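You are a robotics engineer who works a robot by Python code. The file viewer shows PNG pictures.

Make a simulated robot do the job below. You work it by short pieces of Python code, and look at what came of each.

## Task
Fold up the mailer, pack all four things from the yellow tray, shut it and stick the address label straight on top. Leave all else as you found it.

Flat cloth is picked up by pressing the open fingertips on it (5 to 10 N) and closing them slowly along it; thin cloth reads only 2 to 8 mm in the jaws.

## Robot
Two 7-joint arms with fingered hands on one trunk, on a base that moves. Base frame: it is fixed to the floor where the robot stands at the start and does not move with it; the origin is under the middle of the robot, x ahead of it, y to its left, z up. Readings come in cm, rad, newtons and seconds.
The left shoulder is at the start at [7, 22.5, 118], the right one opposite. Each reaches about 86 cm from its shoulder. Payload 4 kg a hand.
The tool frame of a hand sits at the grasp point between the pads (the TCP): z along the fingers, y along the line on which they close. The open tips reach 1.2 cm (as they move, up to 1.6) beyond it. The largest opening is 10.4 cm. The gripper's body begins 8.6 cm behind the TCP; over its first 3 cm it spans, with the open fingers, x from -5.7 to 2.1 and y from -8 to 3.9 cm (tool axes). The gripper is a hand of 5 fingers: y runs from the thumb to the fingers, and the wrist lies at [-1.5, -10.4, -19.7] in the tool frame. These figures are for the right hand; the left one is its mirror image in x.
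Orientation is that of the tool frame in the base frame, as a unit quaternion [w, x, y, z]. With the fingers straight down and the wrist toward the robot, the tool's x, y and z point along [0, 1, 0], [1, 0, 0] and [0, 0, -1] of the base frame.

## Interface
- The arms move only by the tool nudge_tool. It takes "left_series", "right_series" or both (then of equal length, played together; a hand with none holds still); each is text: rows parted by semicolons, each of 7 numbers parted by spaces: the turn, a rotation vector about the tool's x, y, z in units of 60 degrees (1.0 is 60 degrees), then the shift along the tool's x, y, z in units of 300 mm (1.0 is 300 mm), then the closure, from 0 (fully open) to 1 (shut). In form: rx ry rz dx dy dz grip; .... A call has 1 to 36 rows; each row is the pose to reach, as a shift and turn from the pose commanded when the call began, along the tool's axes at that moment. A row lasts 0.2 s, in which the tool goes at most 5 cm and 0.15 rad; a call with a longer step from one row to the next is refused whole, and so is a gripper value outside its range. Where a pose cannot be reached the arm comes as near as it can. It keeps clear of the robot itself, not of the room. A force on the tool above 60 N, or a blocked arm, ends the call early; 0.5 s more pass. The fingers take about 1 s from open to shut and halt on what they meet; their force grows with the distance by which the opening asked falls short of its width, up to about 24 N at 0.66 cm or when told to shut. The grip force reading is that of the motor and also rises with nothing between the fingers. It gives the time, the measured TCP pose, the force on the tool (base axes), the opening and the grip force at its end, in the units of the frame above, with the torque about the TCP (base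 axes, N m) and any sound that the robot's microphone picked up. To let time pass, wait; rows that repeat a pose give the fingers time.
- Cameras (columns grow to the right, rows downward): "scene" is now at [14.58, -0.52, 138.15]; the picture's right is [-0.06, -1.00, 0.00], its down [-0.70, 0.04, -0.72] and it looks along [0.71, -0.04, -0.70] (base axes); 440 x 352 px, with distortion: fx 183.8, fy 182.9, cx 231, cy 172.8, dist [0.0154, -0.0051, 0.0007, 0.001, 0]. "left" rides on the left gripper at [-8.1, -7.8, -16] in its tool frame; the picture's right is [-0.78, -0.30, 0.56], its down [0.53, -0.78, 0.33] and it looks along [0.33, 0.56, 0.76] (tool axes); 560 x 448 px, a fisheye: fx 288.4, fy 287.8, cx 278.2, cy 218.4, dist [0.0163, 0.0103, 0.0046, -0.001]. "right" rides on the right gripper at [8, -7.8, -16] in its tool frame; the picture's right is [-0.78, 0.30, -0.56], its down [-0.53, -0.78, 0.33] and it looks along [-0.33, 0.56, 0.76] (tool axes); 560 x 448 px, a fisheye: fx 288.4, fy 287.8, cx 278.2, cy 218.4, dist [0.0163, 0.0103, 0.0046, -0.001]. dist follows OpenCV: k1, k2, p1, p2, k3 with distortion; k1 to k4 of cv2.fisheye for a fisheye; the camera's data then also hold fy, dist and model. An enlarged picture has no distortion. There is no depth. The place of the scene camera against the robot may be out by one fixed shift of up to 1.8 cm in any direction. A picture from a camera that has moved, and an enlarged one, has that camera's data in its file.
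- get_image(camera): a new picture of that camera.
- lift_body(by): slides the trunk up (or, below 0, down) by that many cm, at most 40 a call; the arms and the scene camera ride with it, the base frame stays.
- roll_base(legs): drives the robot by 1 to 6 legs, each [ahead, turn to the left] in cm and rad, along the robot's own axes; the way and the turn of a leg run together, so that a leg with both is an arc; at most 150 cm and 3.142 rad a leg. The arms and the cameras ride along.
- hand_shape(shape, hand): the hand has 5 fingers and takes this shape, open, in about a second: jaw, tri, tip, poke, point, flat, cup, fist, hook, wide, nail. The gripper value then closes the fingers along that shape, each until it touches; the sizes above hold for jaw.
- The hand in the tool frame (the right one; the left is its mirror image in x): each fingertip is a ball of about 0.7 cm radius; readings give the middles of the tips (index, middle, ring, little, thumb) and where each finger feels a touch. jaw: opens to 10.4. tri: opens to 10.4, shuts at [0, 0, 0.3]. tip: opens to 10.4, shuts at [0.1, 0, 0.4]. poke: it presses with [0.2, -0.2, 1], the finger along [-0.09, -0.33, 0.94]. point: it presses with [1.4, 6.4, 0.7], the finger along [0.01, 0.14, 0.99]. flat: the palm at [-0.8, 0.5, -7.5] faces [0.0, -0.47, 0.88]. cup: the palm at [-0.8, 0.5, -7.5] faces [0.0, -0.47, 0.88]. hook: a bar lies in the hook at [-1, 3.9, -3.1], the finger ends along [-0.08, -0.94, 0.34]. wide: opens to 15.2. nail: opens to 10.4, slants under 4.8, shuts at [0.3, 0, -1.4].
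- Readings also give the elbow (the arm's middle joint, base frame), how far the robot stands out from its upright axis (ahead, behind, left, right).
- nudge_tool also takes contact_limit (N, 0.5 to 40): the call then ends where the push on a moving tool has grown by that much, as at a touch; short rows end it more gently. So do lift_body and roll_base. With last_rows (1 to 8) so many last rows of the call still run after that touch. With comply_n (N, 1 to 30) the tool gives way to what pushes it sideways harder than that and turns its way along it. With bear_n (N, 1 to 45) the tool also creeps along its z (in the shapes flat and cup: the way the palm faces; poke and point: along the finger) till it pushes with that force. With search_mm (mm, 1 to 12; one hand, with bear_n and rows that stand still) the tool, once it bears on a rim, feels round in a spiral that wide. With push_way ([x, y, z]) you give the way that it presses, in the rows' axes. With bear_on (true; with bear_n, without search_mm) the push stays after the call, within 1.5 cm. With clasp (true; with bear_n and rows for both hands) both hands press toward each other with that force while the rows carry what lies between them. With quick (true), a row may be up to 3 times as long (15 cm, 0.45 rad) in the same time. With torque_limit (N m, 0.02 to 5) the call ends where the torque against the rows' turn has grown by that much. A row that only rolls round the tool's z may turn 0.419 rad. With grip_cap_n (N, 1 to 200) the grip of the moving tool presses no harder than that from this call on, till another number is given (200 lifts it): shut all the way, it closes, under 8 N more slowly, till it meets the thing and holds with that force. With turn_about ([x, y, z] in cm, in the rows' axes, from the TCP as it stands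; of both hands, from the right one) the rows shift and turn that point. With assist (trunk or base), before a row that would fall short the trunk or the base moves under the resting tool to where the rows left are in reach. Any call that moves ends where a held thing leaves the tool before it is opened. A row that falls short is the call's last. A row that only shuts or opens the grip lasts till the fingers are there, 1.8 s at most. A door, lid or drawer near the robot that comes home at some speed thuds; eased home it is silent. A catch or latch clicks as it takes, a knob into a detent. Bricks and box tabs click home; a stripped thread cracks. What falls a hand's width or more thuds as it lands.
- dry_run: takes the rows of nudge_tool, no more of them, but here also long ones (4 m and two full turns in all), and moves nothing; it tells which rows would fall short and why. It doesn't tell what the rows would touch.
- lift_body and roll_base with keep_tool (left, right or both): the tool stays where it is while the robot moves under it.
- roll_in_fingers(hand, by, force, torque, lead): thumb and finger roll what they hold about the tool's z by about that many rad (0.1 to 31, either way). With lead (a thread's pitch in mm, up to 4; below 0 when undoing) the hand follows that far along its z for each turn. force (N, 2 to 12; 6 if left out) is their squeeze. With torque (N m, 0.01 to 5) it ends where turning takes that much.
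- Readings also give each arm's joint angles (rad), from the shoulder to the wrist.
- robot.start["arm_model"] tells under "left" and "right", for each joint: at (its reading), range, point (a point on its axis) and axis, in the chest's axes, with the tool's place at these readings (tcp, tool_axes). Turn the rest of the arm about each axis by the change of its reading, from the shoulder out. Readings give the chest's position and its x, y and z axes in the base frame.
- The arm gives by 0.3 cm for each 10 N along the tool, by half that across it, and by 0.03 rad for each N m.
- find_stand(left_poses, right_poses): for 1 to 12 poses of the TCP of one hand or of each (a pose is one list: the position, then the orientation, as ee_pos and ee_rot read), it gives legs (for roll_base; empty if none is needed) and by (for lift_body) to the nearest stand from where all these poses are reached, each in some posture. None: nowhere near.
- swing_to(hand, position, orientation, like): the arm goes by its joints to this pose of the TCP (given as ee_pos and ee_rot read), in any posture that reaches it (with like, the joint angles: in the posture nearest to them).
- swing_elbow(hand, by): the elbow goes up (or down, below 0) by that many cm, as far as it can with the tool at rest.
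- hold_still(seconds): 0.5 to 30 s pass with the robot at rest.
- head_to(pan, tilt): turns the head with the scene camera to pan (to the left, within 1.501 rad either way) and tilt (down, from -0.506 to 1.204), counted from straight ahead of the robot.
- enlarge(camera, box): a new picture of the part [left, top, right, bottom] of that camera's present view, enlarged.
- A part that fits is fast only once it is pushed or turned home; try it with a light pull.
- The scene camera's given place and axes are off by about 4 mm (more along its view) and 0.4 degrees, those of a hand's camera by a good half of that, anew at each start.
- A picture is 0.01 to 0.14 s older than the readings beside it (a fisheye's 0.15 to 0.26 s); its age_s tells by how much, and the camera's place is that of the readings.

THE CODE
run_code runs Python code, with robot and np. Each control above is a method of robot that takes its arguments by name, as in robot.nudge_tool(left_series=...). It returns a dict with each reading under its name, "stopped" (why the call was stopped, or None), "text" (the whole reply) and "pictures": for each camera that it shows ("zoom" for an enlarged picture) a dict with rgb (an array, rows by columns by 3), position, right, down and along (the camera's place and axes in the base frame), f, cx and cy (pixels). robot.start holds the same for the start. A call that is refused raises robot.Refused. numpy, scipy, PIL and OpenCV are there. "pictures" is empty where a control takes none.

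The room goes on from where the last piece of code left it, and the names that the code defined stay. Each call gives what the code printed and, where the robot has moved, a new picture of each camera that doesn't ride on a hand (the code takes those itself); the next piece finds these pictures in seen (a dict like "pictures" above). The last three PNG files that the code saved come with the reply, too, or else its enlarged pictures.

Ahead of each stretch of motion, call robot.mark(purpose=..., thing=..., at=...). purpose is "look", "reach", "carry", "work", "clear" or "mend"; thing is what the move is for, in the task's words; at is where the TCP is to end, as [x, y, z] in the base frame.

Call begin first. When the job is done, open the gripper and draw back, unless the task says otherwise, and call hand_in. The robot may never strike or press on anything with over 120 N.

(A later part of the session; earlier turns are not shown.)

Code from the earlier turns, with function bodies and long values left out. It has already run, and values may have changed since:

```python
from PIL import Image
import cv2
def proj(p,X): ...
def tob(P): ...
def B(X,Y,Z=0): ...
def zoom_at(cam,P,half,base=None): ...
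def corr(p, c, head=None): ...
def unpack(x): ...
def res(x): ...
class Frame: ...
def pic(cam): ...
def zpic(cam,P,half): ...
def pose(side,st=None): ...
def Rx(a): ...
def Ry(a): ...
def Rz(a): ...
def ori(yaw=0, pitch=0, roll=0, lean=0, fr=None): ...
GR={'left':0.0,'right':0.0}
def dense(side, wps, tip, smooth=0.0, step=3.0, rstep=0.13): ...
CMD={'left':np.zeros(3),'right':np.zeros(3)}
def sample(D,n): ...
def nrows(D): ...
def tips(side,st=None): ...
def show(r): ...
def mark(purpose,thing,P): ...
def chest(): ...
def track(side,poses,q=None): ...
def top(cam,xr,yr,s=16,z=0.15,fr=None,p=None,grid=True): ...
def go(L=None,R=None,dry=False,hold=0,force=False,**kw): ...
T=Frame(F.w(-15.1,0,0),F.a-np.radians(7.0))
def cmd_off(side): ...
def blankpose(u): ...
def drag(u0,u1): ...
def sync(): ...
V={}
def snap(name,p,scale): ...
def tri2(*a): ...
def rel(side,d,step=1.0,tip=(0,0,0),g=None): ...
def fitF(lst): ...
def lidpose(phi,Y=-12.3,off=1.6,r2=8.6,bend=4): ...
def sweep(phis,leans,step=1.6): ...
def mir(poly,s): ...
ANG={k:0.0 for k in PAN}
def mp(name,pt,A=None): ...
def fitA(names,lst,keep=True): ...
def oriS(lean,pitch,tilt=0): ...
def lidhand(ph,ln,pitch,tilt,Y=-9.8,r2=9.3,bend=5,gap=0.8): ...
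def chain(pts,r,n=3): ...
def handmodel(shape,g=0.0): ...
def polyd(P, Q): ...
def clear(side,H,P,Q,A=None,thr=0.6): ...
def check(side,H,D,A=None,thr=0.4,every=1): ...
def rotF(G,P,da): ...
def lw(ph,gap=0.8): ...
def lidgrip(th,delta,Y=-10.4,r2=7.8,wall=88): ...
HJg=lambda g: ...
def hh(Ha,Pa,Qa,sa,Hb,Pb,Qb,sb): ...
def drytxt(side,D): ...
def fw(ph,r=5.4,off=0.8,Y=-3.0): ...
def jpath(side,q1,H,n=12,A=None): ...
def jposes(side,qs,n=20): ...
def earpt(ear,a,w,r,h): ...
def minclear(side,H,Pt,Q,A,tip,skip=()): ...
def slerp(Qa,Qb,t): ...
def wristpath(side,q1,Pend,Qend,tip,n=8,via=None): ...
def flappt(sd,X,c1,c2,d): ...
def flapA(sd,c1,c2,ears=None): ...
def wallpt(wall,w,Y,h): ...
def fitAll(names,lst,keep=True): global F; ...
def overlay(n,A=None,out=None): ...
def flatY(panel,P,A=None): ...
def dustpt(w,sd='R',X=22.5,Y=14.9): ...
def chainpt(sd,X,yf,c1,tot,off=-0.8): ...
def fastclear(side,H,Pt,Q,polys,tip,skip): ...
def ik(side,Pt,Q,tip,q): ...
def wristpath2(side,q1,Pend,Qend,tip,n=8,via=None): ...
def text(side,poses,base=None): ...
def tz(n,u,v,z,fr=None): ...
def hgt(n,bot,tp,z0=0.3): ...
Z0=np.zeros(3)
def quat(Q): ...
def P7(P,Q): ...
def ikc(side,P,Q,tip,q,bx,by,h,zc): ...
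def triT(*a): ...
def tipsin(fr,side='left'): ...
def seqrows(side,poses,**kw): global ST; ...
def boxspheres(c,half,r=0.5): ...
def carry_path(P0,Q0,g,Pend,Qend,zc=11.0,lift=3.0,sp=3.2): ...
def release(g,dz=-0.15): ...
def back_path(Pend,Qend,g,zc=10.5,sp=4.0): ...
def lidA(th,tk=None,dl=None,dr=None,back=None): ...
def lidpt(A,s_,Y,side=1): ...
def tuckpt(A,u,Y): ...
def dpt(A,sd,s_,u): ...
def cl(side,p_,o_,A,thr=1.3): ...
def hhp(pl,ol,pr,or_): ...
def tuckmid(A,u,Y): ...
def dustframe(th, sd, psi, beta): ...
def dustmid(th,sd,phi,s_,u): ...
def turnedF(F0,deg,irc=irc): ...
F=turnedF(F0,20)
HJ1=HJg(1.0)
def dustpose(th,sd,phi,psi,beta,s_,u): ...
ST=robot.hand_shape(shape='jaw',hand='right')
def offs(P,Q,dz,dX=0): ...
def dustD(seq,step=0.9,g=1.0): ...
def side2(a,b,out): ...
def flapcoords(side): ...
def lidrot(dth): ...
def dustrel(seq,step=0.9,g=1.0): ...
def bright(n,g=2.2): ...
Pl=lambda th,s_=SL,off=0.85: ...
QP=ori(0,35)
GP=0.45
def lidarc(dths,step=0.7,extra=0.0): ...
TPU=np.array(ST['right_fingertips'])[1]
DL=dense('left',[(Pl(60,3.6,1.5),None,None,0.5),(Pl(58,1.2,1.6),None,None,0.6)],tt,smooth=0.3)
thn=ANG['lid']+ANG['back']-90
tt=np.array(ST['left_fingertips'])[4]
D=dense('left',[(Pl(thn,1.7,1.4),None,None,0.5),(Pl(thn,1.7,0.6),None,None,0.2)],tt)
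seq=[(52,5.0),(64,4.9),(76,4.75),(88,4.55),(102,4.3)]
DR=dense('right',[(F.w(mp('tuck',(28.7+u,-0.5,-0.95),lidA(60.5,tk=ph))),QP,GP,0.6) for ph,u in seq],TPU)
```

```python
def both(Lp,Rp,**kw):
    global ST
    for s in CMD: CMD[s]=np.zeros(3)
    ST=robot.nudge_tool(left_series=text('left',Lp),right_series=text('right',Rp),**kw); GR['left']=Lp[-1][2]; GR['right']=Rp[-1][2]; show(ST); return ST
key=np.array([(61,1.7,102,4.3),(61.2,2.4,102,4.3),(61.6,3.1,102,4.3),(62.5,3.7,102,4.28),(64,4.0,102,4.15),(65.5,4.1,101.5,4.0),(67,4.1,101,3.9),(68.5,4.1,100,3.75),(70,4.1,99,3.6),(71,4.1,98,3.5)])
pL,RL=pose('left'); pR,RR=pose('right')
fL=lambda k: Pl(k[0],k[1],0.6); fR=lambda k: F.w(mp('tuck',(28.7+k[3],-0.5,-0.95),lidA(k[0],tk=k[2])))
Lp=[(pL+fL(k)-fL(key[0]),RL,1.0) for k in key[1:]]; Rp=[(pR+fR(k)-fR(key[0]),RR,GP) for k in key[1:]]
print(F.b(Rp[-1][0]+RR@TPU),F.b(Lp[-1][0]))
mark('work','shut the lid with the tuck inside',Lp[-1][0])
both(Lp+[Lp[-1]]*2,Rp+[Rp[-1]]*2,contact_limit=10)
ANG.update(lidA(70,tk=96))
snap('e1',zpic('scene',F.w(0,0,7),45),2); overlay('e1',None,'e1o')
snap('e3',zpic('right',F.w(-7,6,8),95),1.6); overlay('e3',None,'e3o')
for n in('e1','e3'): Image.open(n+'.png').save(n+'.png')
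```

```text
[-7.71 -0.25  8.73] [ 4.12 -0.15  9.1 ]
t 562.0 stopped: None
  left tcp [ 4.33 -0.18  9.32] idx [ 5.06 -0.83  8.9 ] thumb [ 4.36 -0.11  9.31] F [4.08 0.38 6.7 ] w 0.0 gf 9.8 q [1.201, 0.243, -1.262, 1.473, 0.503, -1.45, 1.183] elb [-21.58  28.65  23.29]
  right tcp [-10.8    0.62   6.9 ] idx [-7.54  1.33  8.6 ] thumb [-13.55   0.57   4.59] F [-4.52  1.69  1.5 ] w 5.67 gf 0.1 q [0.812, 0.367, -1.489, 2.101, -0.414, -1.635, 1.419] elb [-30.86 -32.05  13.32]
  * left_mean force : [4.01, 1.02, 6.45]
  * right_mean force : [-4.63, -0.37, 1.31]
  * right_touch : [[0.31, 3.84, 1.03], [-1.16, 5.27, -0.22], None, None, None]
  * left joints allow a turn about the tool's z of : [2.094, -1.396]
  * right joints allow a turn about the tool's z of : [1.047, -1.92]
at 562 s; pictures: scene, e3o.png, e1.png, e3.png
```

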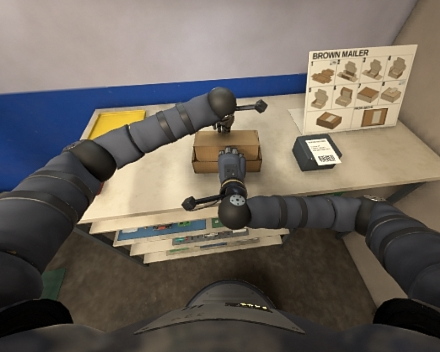

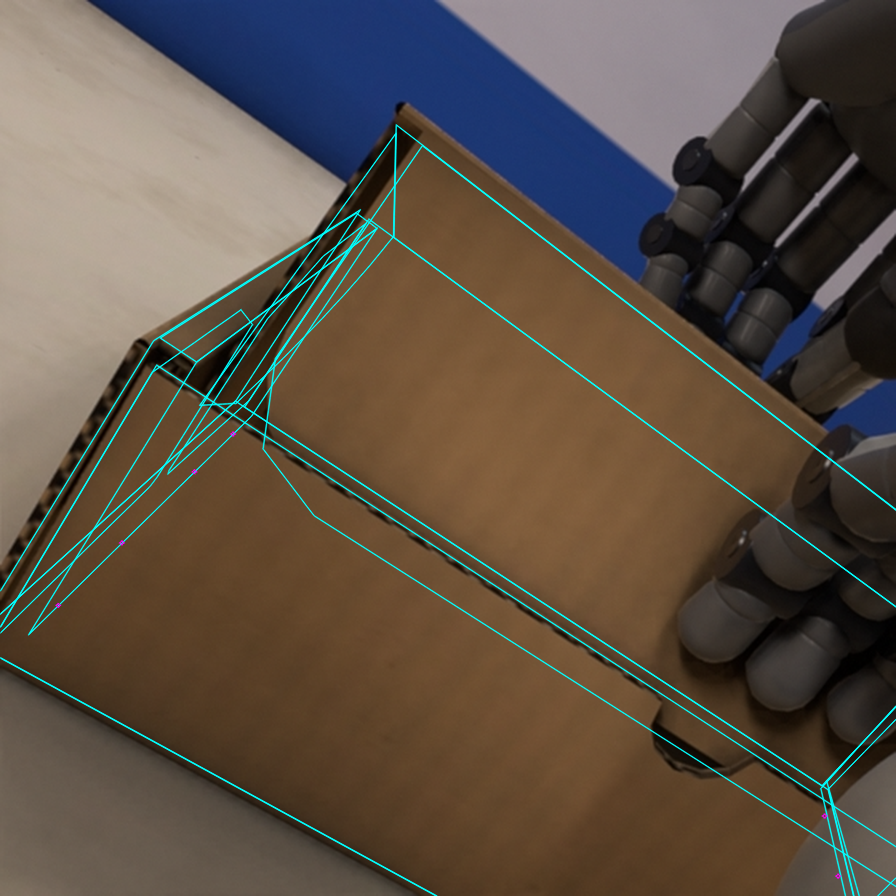

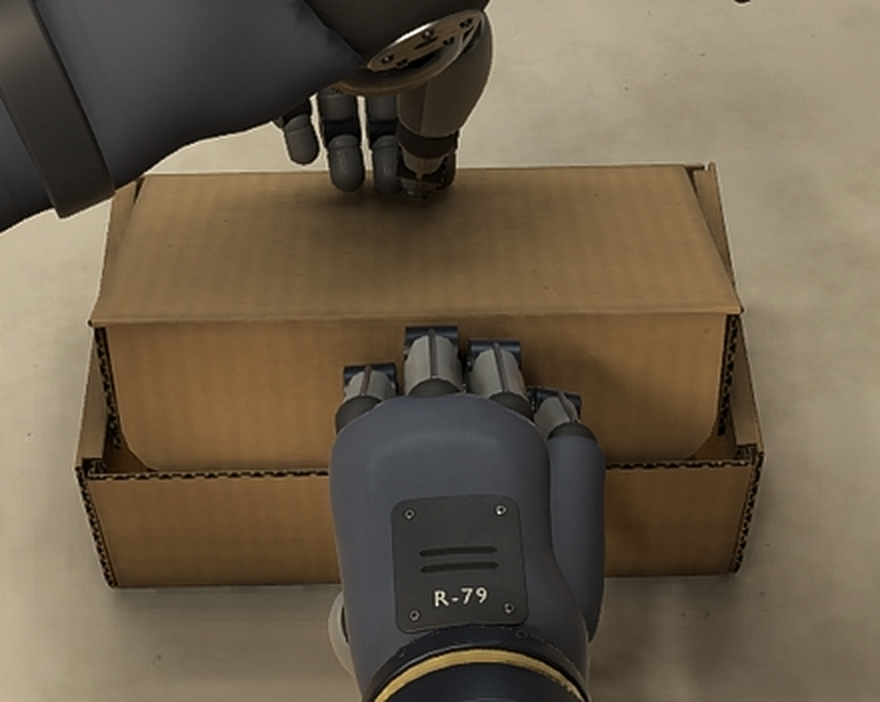

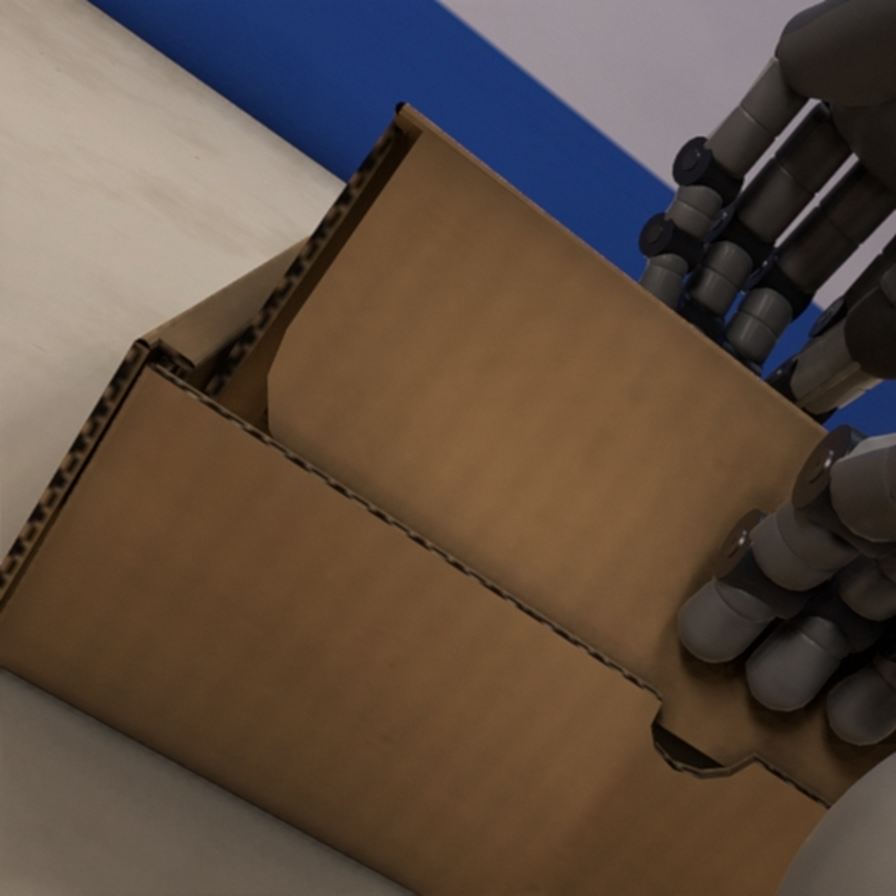

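```python
key=np.array([(71,4.1,.6),(72,4.7,.62),(73,5.4,.66),(74.2,6.2,.7),(75.5,7.1,.75),(77,8,.8),(78.5,8.9,.85),(80,9.8,.9),(81.5,10.6,.93),(83,11.3,.96),(84.5,11.9,1.0),(86,12.3,1.0),(87,12.4,1.0)])
pL,RL=pose('left'); pR,RR=pose('right')
fL=lambda k: Pl(k[0],k[1],k[2])
Lp=[(pL+fL(k)-fL(key[0]),RL,1.0) for k in key[1:]]
dR=[(-0.15,0,-0.05),(-0.6,0,0.1),(-1.4,0,0.5),(-2.4,-0.3,1.0),(-3.5,-1,1.6),(-4.5,-2.2,2.2),(-5.2,-4,2.7),(-5.6,-6.2,3.1),(-5.8,-8.5,3.4),(-5.8,-10.6,3.6),(-5.8,-12.2,3.7),(-5.8,-13,3.8)]
Rp=[(pR+F.R@np.array(d),RR,GP) for d in dR]
print(min(hh(HJ1,a[0],a[1],'left',HJg(GP),b[0],b[1],'right') for a,b in zip(Lp,Rp)),F.b(Lp[-1][0]))
print(robot.dry_run(left_series=text('left',Lp),right_series=text('right',Rp))['text'].split('\n')[0])
```

```text
(5.8, 'cam', 'palm') [-4.32 -0.18  9.07]
right hand would fall short: row 12 (row 12: joint 4 at its end (1 is at the shoulder); short by 0.9 cm and 0.0 rad; the last pose is in reach with the trunk moved by 5.0 cm; with assist the robot looks for a place from which the rows are in reach)
at 562 s; pictures: scene
```

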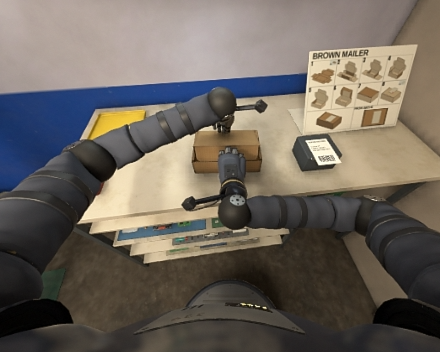

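```python
dR=[(-0.15,0,-0.05),(-0.6,0,0.0),(-1.4,0,0.1),(-2.2,-0.3,0.3),(-2.9,-1,0.5),(-3.4,-2.2,0.7),(-3.7,-4,0.9),(-3.8,-6.2,1.0),(-3.8,-8.5,1.1),(-3.8,-10.6,1.2),(-3.8,-12.2,1.3),(-3.8,-13,1.3)]
Rp=[(pR+F.R@np.array(d),RR,GP) for d in dR]
print(min(hh(HJ1,a[0],a[1],'left',HJg(GP),b[0],b[1],'right') for a,b in zip(Lp,Rp)))
t=robot.dry_run(left_series=text('left',Lp),right_series=text('right',Rp))['text'].split('\n')[0]; print(t)
assert 'every row' in t
mark('work','shut the lid',Lp[-1][0])
both(Lp+[Lp[-1]]*2,Rp+[Rp[-1]]*2,contact_limit=14)
ANG.update(lidA(87,tk=88))
snap('e1',zpic('scene',F.w(0,0,7),45),2); overlay('e1',None,'e1o')
snap('e3',zpic('right',F.w(-7,0,6),130),1.6); overlay('e3',None,'e3o')
for n in('e1','e3','e3o'): Image.open(n+'.png').save(n+'.png')
```

```text
(6.8, 'cam', 'palm')
every row is in reach
t 569.2 stopped: None
  left tcp [-4.41 -0.14  9.  ] idx [-3.68 -0.79  8.57] thumb [-4.37 -0.07  8.99] F [1.75 0.28 4.4 ] w 0.0 gf 9.9 q [1.129, 0.314, -1.288, 1.813, 0.456, -1.653, 1.335] elb [-22.86  30.9   21.76]
  right tcp [-14.48 -12.44   8.32] idx [-11.21 -11.73  10.  ] thumb [-17.23 -12.49   6.03] F [0.72 0.92 0.  ] w 5.8 gf 0.1 q [0.777, 0.84, -1.48, 2.431, -0.408, -1.51, 1.492] elb [-37.59 -45.32  18.21]
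  * left_mean force : [2.43, 0.06, 3.94]
  * left_touch : [None, [0.74, 0.38, 0.68], None, None, None]
  * right_mean force : [0.1, -0.29, 0.2]
  * left joints allow a turn about the tool's z of : [3.84, -1.745]
  * right joints allow a turn about the tool's z of : [1.396, -1.92]
at 569 s; pictures: scene, e1.png, e3.png, e3o.png
```

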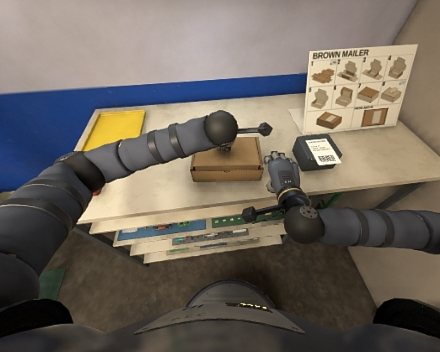

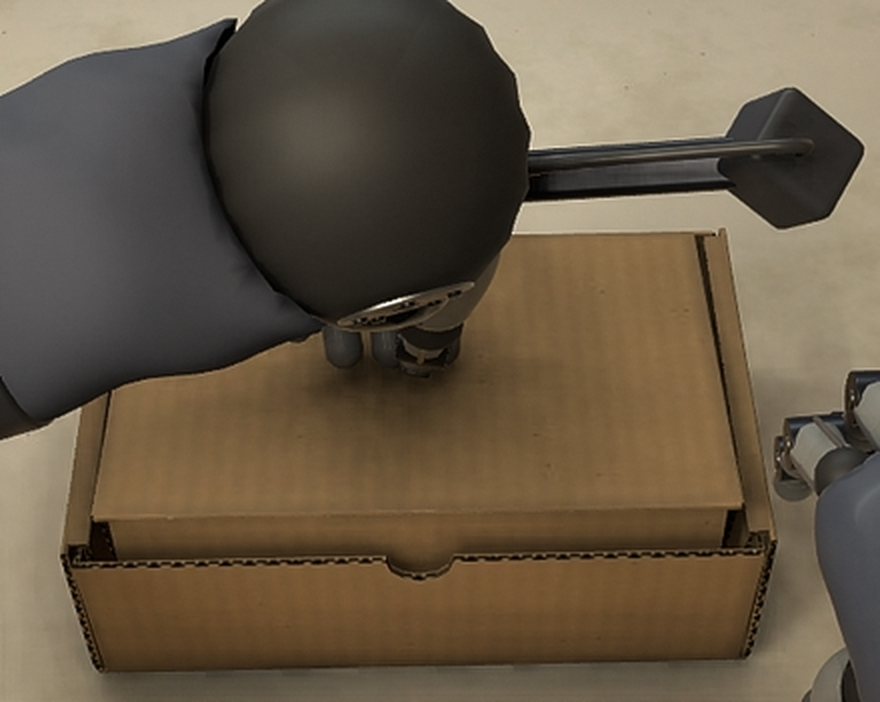

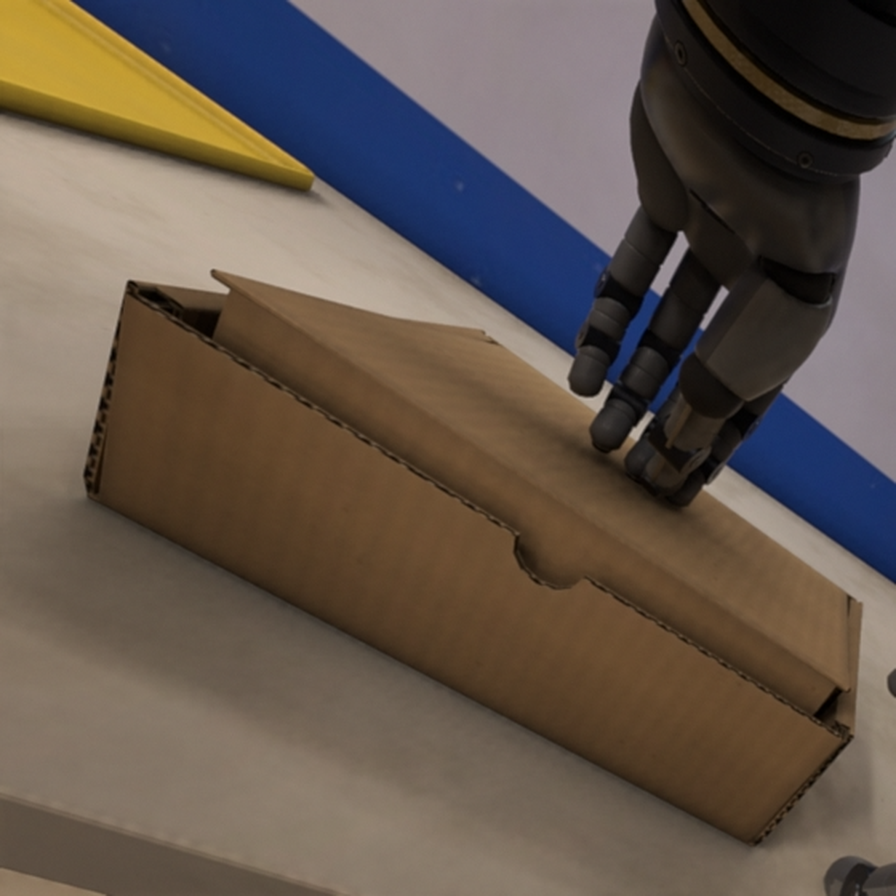

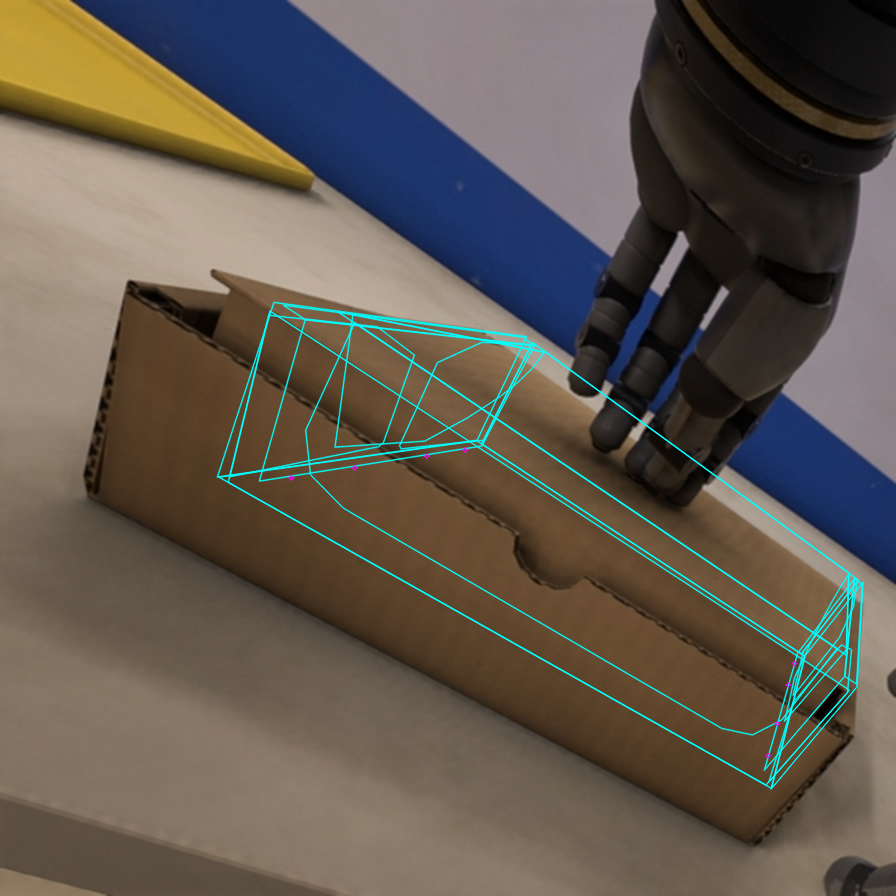

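```python
fitAll(['lid'],[('e1',92,519,'lid',(28.9,10.6,-0.15)),('e1',743,506,'lid',(28.9,-10.6,-0.15)),('e1',722,229,'back',(14.25,-11.4)),('e1',104,671,'floor',(-7.65,11.3)),('e1',745,658,'floor',(-7.65,-11.3)),('e1',73,566,'front',(-14.25,11.25)),('e1',765,551,'front',(-14.25,-11.25)),('e3',133,292,'front',(-14.25,11.25)),('e3',212,271,'lid',(28.9,10.6,-0.15)),('e3',96,500,'floor',(-7.65,11.3)),('e3',752,842,'floor',(-7.65,-11.3)),('e3',849,691,'lid',(28.9,-10.6,-0.15))])
thn=ANG['lid']+ANG['back']-90; print(thn,tipsin(F,'left'))
for s in CMD: CMD[s]=np.zeros(3)
mark('work','press the lid home',pose('left')[0]+[0,0,-1.0])
go(L=rel('left',[0,0,-1.25],0.2),contact_limit=12,hold=2)
print(tipsin(F,'left'))
snap('e3',zpic('right',F.w(-7,0,6),130),1.6)
```

```text
shift [-3.78  0.04 -0.41] T [15.49 -7.72  0.  ] -6.65 {'lid': 87.8} res [-0. -3.  3. -2. -5. -3.  2.  2. -5.  3.  1. -0.  1.  2. -2. -0.  4.  5. -2. -1. -3.  2. -0.  1.]
86.04604103616239 [[ 0.11 -0.83  8.57]
 [-0.08  0.92  8.63]
 [-0.25  2.55  9.04]
 [-0.37  4.12 10.25]
 [-0.59 -0.11  8.99]]
t 571.3 stopped: None
  left tcp [-0.64 -0.28  8.21] idx [-0.   -0.87  7.9 ] thumb [-0.6  -0.21  8.2 ] F [ 0.09 -0.11  9.5 ] w 0.0 gf 9.2 q [1.11, 0.319, -1.297, 1.81, 0.433, -1.632, 1.342] elb [-19.52  30.88  21.05]
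  right tcp [-10.79 -12.41   8.43] idx [ -7.52 -11.68  10.12] thumb [-13.54 -12.48   6.13] F [-0.21 -0.08 -0.1 ] w 5.8 gf 0.0 q [0.777, 0.84, -1.48, 2.429, -0.408, -1.508, 1.492] elb [-33.48 -45.6   18.21]
  * left_mean force : [0.48, -0.36, 9.94]
  * left_touch : [[-0.69, 0.62, 0.82], None, None, None, None]
  * right_mean force : [0.26, -0.09, -0.17]
  * left joints allow a turn about the tool's z of : [3.84, -1.745]
[[-0.   -0.87  7.9 ]
 [-0.07  0.81  7.85]
 [-0.27  2.45  8.23]
 [-0.38  4.03  9.43]
 [-0.6  -0.21  8.2 ]]
at 571 s; pictures: scene, e3.png
```

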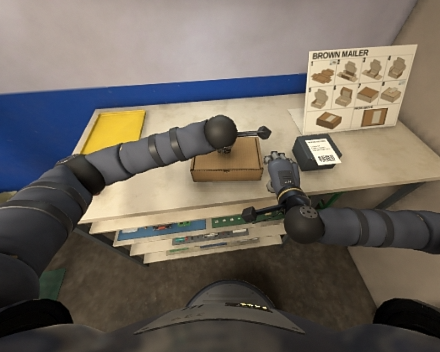

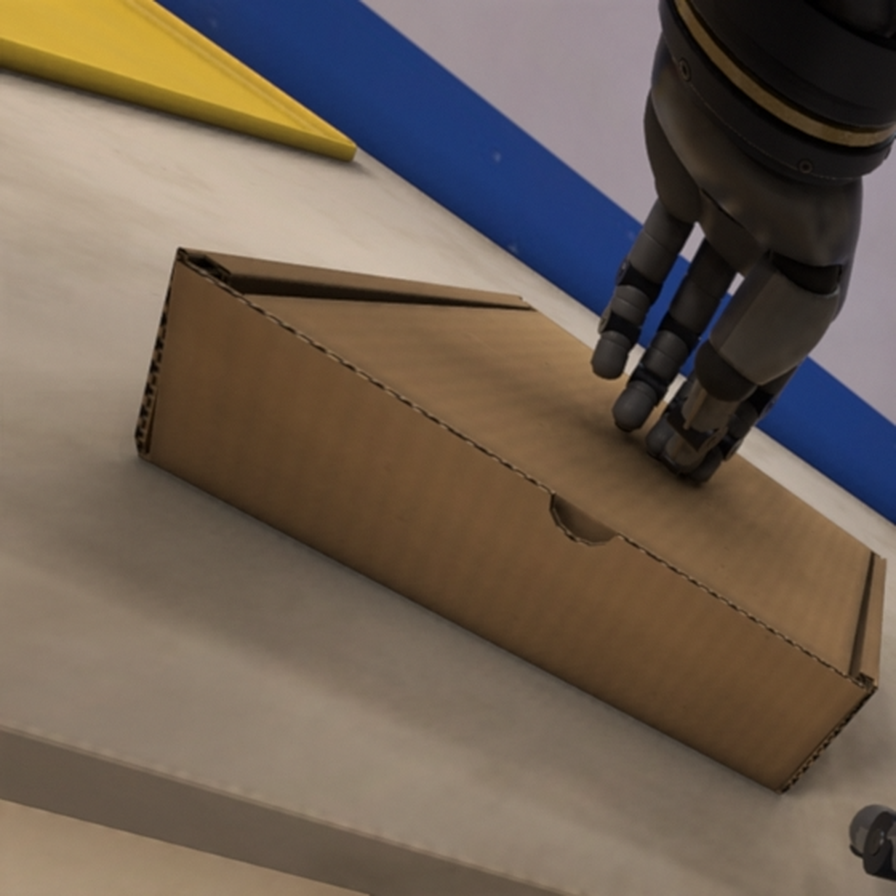

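```python
p,R_=pose('left')
D=dense('left',[(p+[0,0,1.2],None,None,0.6),(p+F.R@np.array([0,1.5,3.5]),None,None,2.0),(p+F.R@np.array([1,14,7]),None,None,3.5)],Z0,smooth=0.3)
mark('clear','lid of the mailer',D[0][-1])
go(L=D)
snap('e3',zpic('right',F.w(-7,0,6),130),1.6)
snap('e1',zpic('scene',F.w(0,0,5),45),2)
Ps=T.w(30,-52,16)
snap('sg',zpic('scene',Ps,60),2)
```

```text
t 573.5 stopped: None
  left tcp [ 0.26 13.58 14.46] idx [ 0.89 12.99 14.14] thumb [ 0.3  13.65 14.45] F [ 1.33  0.14 -0.4 ] w 0.0 gf 10.1 q [1.159, 0.698, -1.122, 2.011, 0.663, -1.585, 1.155] elb [-23.51  42.25  25.25]
  right tcp [-10.76 -12.42   8.31] idx [ -7.49 -11.69   9.99] thumb [-13.51 -12.49   6.02] F [-0.45  0.46  0.3 ] w 5.8 gf 0.0 q [0.775, 0.84, -1.482, 2.428, -0.41, -1.506, 1.494] elb [-33.48 -45.6   18.21]
  * left joints allow a turn about the tool's z of : [3.84, -1.92]
at 573 s; pictures: scene, e3.png, e1.png, sg.png
```

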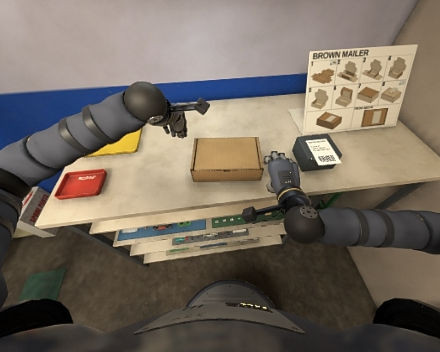

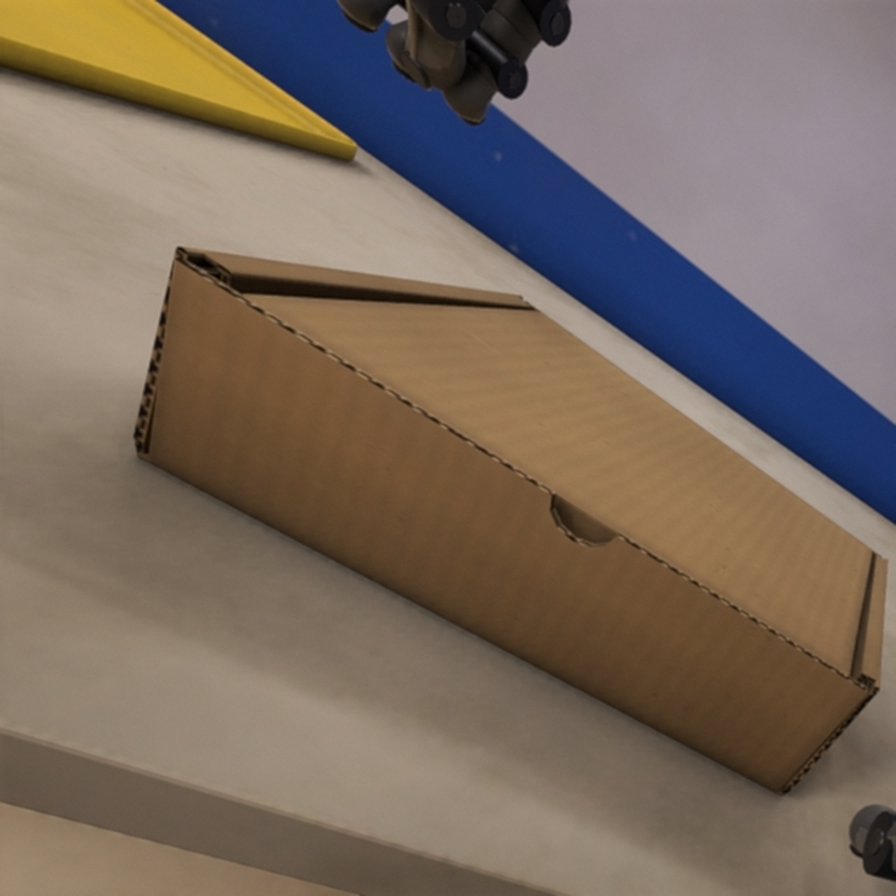

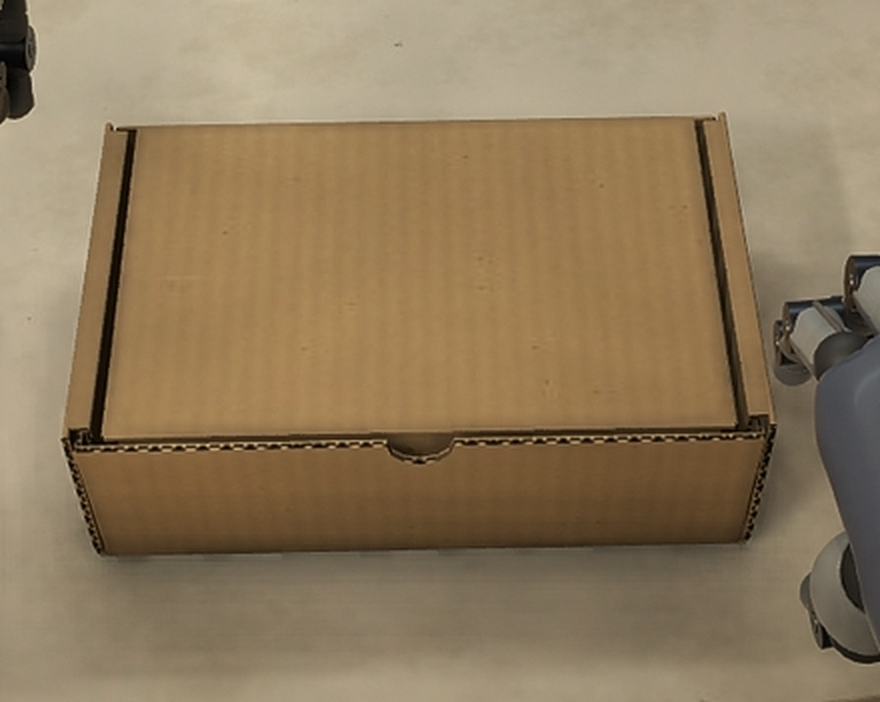

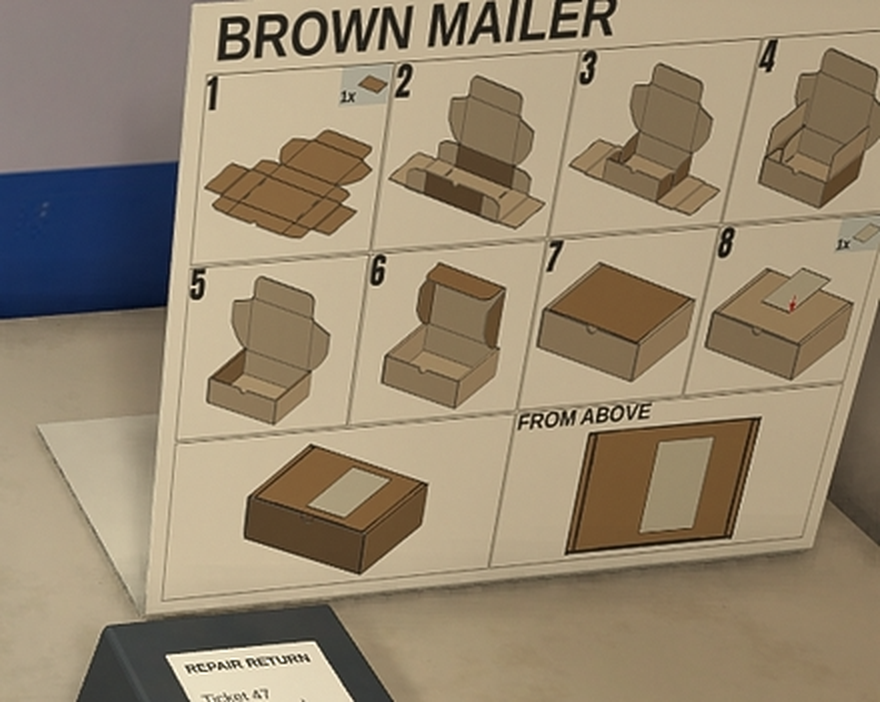

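```python
fitAll(['lid'],[('e1',103,437,'lid',(28.9,10.6,-0.15)),('e1',738,426,'lid',(28.9,-10.6,-0.15)),('e1',722,113,'back',(14.25,-11.4)),('e1',108,124,'back',(14.25,11.4)),('e1',104,554,'floor',(-7.65,11.3)),('e1',745,541,'floor',(-7.65,-11.3)),('e1',73,448,'front',(-14.25,11.25)),('e1',765,434,'front',(-14.25,-11.25))])
Hm=cv2.getPerspectiveTransform(np.float32([[589,433],[760,419],[733,540],[566,553]]),np.float32([[7.8,11.7],[7.8,-11.7],[-7.8,-11.7],[-7.8,11.7]]))
print(cv2.perspectiveTransform(np.float32([[[657,442],[714,437],[693,529],[640,534]]]),Hm).round(1))
snap('l1',zpic('scene',T.w(11,-39.7,6),32),2)
snap('l2',zpic('right',T.w(11,-39.7,6),70),1.5)
snap('l3',zpic('left',T.w(11,-39.7,6),50),1.5)
```

```text
shift [0.03 0.01 0.13] T [15.51 -7.71  0.  ] -6.52 {'lid': 95.5} res [-1.  1.  0. -1. -6. -3.  7. -4.  3.  3. -6.  2.  2.  1.  0.  2.]
[[[ 5.9  1.9]
  [ 6.  -5.9]
  [-5.9 -5.7]
  [-6.   1.7]]]
at 573 s; pictures: l1.png, l2.png, l3.png
```

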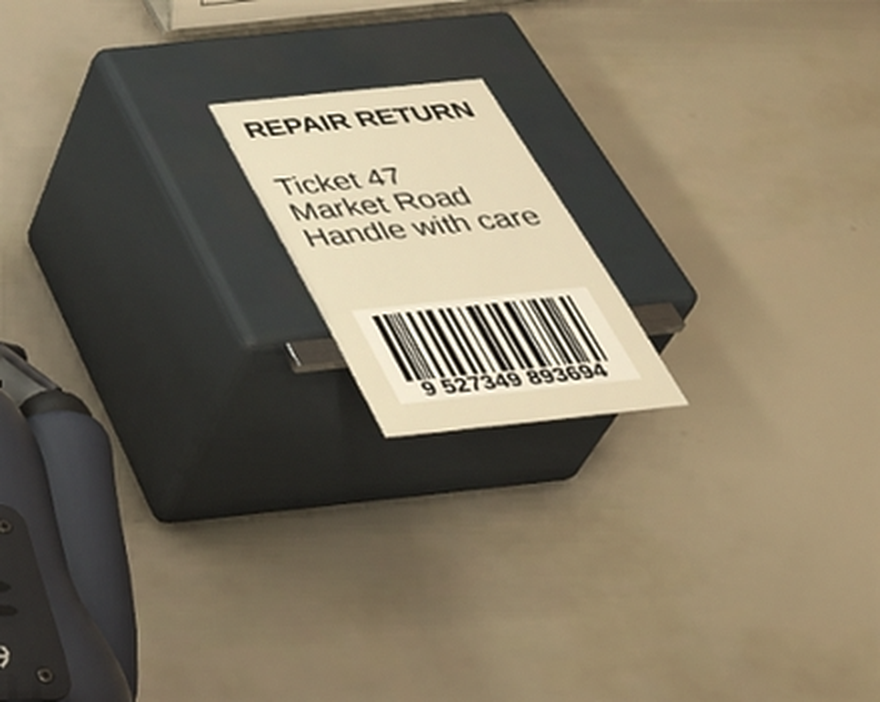

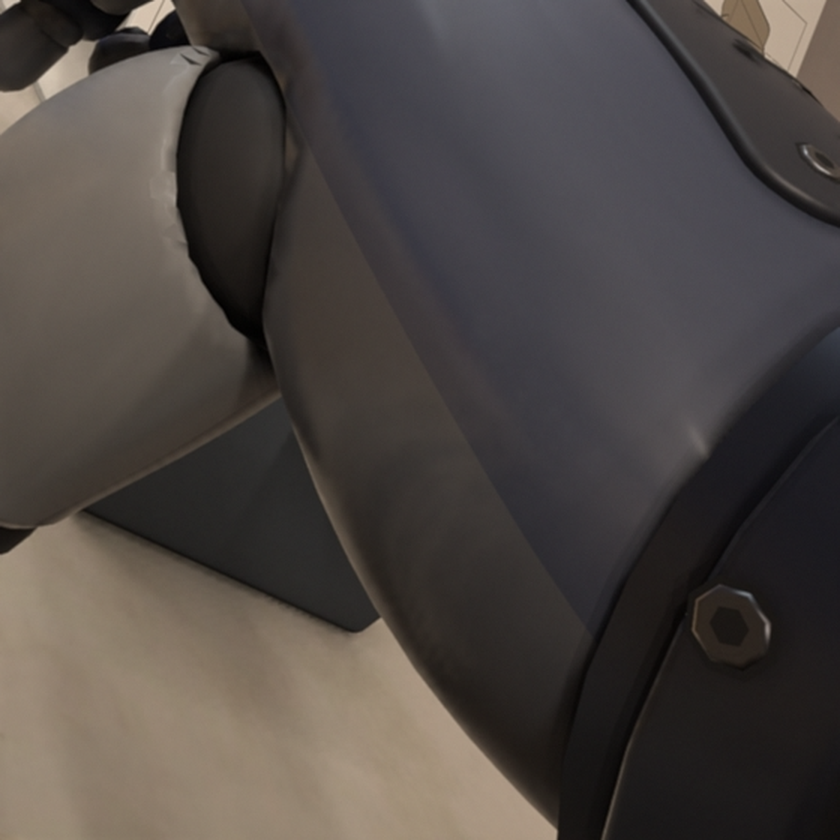

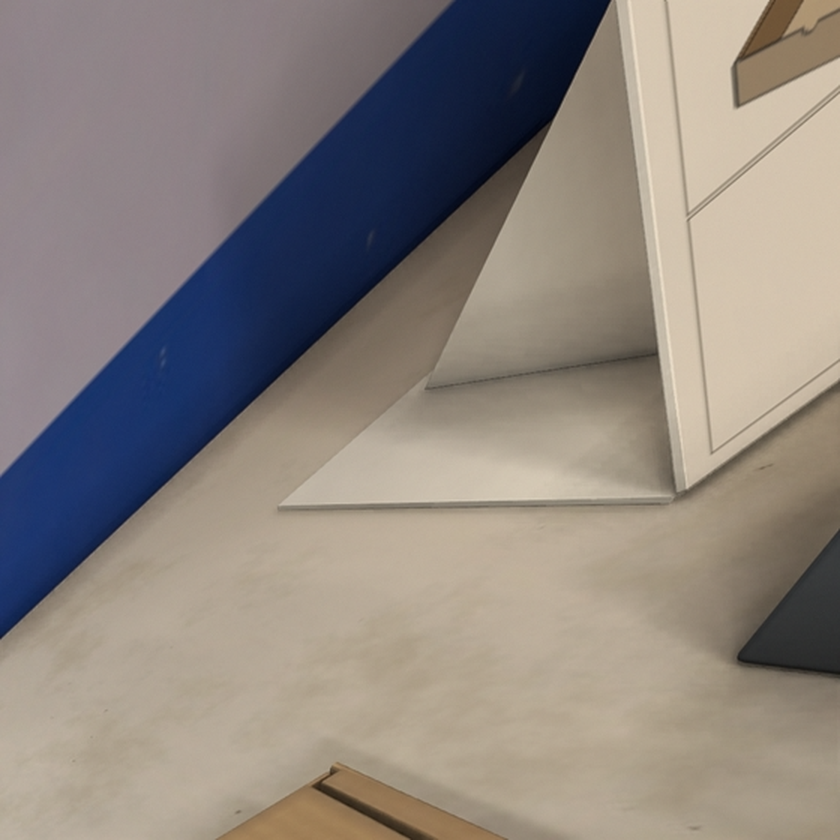

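```python
LC=np.array([tz('l1',u,v,7.4,T) for u,v in[(208,104),(481,78),(689,404),(385,438)]]); print(LC.round(2))
print('bar',tz('l1',297,372,7.2,T),tz('l1',685,329,7.2,T),'front top',tz('l1',245,350,7.3,T),'foot',tz('l1',165,522,0,T),tz('l1',574,478,0,T))
e=(LC[0]+LC[1]-LC[2]-LC[3])/2; print('len',np.linalg.norm(e),'ang',np.degrees(np.arctan2(e[1],e[0])),'w',np.linalg.norm(LC[2]-LC[3]),np.linalg.norm(LC[0]-LC[1]),np.degrees(np.arctan2(*(LC[2]-LC[3])[:2]*[1,-1])))
fm=(LC[2]+LC[3])/2
QG=ori(0,80,fr=T); PG=T.w(fm[0]+1.25,fm[1]+0.4,7.45)-QG@np.array([0,-0.1,0.3])
pR,RR=pose('right'); CMD['right']=np.zeros(3)
DR=dense('right',[(T.w(1.0,-28,8.6),slerp(RR,QG,0.6),0.6,3.5),(PG+T.R@np.array([-5,0.5,0.4]),QG,0.66,3.0),(PG+T.R@np.array([-3.4,0,0.0]),QG,0.66,1.5)],Z0,smooth=0.3)
check('right',HJg,DR,thr=0.8); ps=go(R=DR,dry=True)
for t in track('right',ps['right'])[::2]: print(t[0].round(2),T.b(F.w(t[3])).round(0),T.b(F.w(t[4])).round(0))
```

```text
[[ 16.64 -36.05   7.4 ]
 [ 16.59 -43.68   7.4 ]
 [  5.09 -43.54   7.4 ]
 [  5.09 -35.86   7.4 ]]
bar [  7.51 -34.76   7.2 ] [  7.52 -44.82   7.2 ] front top [  8.29 -33.72   7.3 ] foot [  8.52 -34.11   0.  ] [  8.42 -45.73   0.  ]
len 11.526181067465496 ang -0.8202306108522203 w 7.68 7.630163825239929 0.0
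 row 9 [('idx', 'DISP', 1.5), ('mid', 'DISP', 1.5), ('ring', 'DISP', 1.8), ('thumb', 'DISP', 1.3)]
10 rows: every row is in reach
  end right q [ 0.4   1.23 -1.42  1.84 -1.67 -1.41  2.61] elb [-45.02 -52.47  23.  ] wr [-30.11 -36.75   0.74] maxerr 4.2780337774645346e-14
[ 0.73  0.9  -1.49  2.43 -0.52 -1.45  1.53] [-25. -50.  18.] [-17. -20.  17.]
[ 0.57  1.09 -1.52  2.38 -0.98 -1.3   1.8 ] [-31. -53.  20.] [-20. -25.  12.]
[ 0.47  1.2  -1.5   2.23 -1.36 -1.29  2.13] [-34. -54.  23.] [-21. -31.   7.]
[ 0.42  1.26 -1.47  2.03 -1.58 -1.37  2.42] [-35. -55.  24.] [-21. -37.   4.]
[ 0.4   1.24 -1.43  1.86 -1.67 -1.43  2.6 ] [-35. -55.  23.] [-19. -41.   1.]
at 573 s; pictures: scene
```

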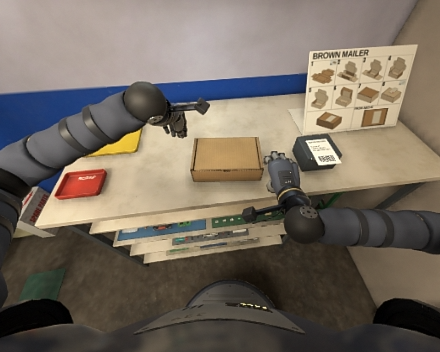

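```python
mark('reach','address label',PG)
go(R=DR)
snap('l2',zpic('right',T.w(9,-39.7,7.4),85),1.6)
def drawpts(n,Ps,out):
    p,s=V[n]; im=np.array(Image.open(n+'.png')); uv=(proj(p,np.array(Ps))+.5)*s-.5
    for i in range(len(uv)): cv2.line(im,tuple((uv[i]*8).astype(int)),tuple((uv[(i+1)%len(uv)]*8).astype(int)),(0,255,255),1,cv2.LINE_AA,3)
    Image.fromarray(im).save(out+'.png')
drawpts('l2',[T.w(*c) for c in LC],'l2o'); print(tipsin(T,'right'))
```

```text
t 575.8 stopped: None
  left tcp [ 0.29 13.55 14.45] idx [ 0.92 12.96 14.13] thumb [ 0.33 13.62 14.44] F [ 0.78  0.61 -0.9 ] w 0.0 gf 10.2 q [1.161, 0.698, -1.121, 2.011, 0.665, -1.588, 1.155] elb [-23.38  42.1   24.77]
  right tcp [ -8.87 -32.89   7.47] idx [ -8.06 -32.17   9.88] thumb [ -8.94 -32.96   4.77] F [0.37 0.56 0.4 ] w 3.72 gf 0.1 q [0.559, 1.229, -1.6, 1.834, -1.639, -1.463, 2.602] elb [-43.61 -52.6   23.8 ]
  * right joints allow a turn about the tool's z of : [0.873, -1.92]
[[  3.86 -38.76   9.88]
 [  3.83 -40.46   9.82]
 [  3.33 -42.08  10.09]
 [  2.31 -43.58  10.42]
 [  2.89 -39.44   4.77]]
at 576 s; pictures: scene, l2.png, l2o.png
```

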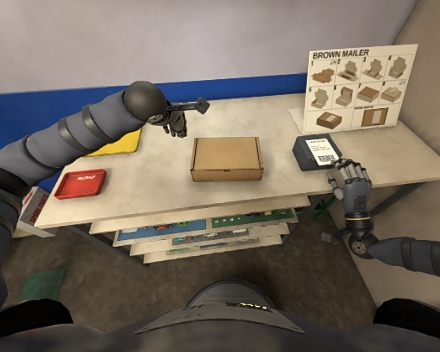

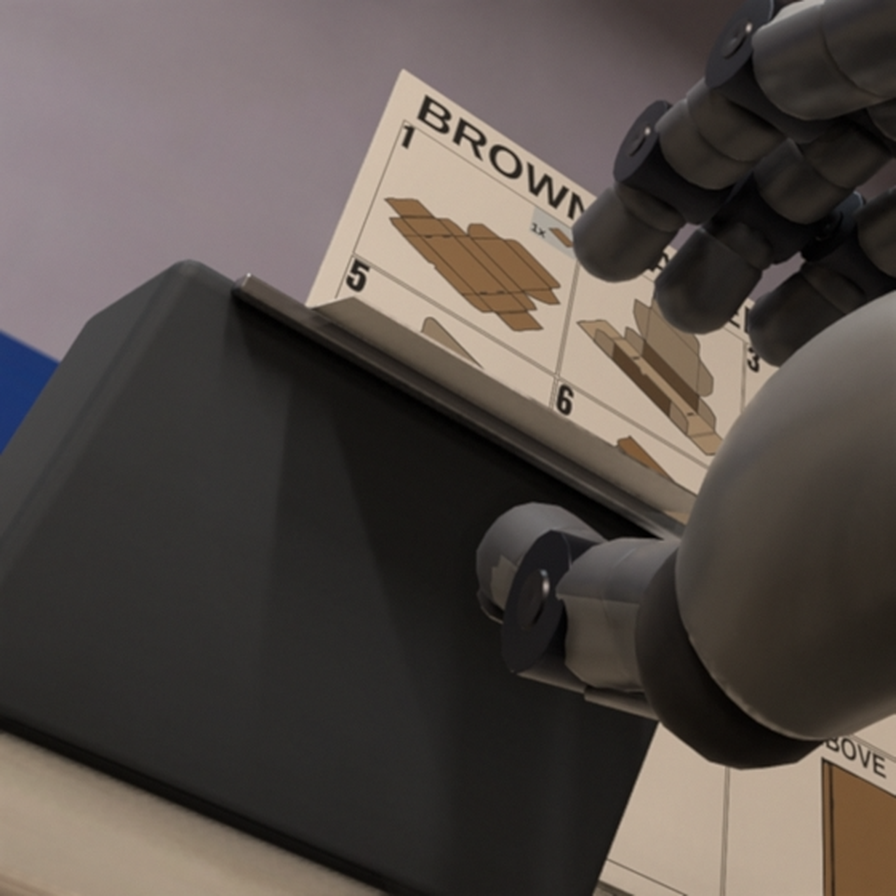

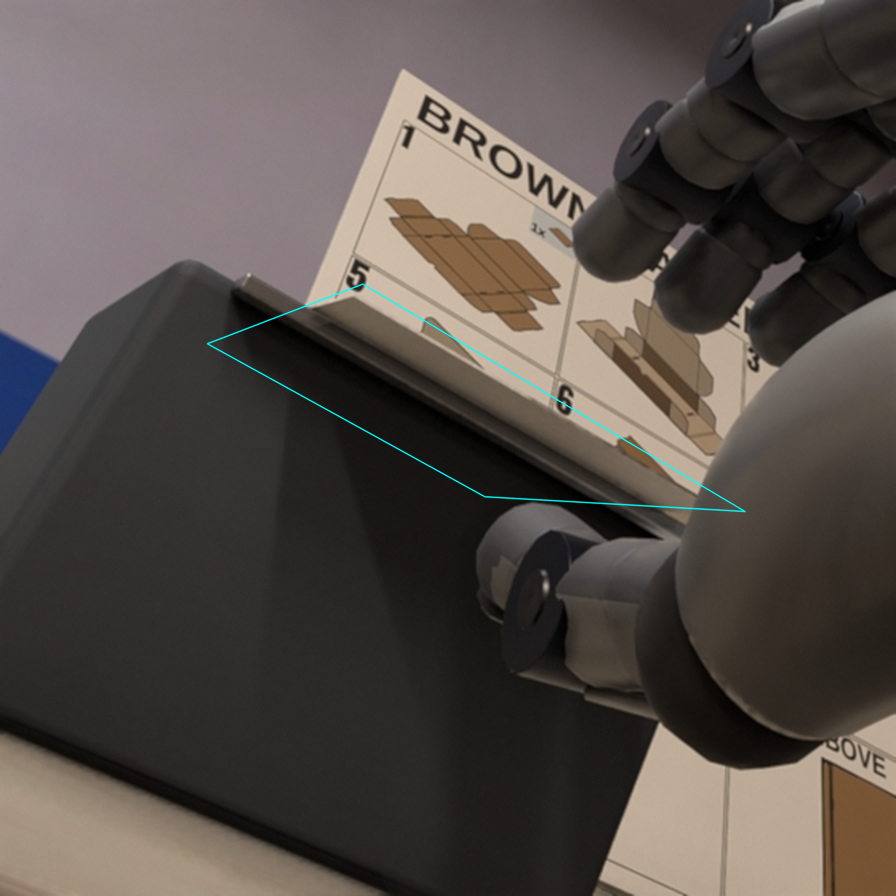

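```python
c,e=triT(('l1',385,438),('l2',355,297)); print(c,e, triT(('l1',297,372),('l2',243,284)))
fx,fz=c[0],c[2]
PG=T.w(fx+1.15,c[1]-3.82+0.45,fz)-QG@np.array([0,-0.1,0.3])
DR=dense('right',[(PG+T.R@np.array([-0.8,0,0]),QG,0.72,1.2),(PG,QG,0.76,0.6)],Z0)
go(R=DR,contact_limit=4); print(tipsin(T,'right'))
snap('l2',zpic('right',T.w(7,-39.7,7.4),85),1.6)
```

```text
[  5.22 -35.93   7.23] [0.05 0.05] (array([  7.6 , -34.77,   7.07]), array([0.07, 0.07]))
t 577.6 stopped: None
  left tcp [ 0.28 13.55 14.46] idx [ 0.91 12.96 14.14] thumb [ 0.32 13.62 14.45] F [-0.22 -0.17 -0.1 ] w 0.0 gf 10.2 q [1.162, 0.696, -1.121, 2.011, 0.665, -1.588, 1.155] elb [-23.38  42.1   24.77]
  right tcp [ -5.98 -32.3    7.4 ] idx [ -5.42 -31.68   9.17] thumb [ -6.   -32.26   5.7 ] F [ 0.56 -0.37 -0.2 ] w 2.5 gf 0.1 q [0.63, 1.176, -1.614, 1.784, -1.587, -1.422, 2.602] elb [-41.72 -51.92  22.88]
  * right joints allow a turn about the tool's z of : [3.84, -1.92]
[[  6.53 -38.57   9.17]
 [  6.61 -40.19   9.14]
 [  6.25 -41.81   9.3 ]
 [  5.08 -43.29   9.82]
 [  5.88 -39.08   5.7 ]]
at 578 s; pictures: scene, l2.png
```

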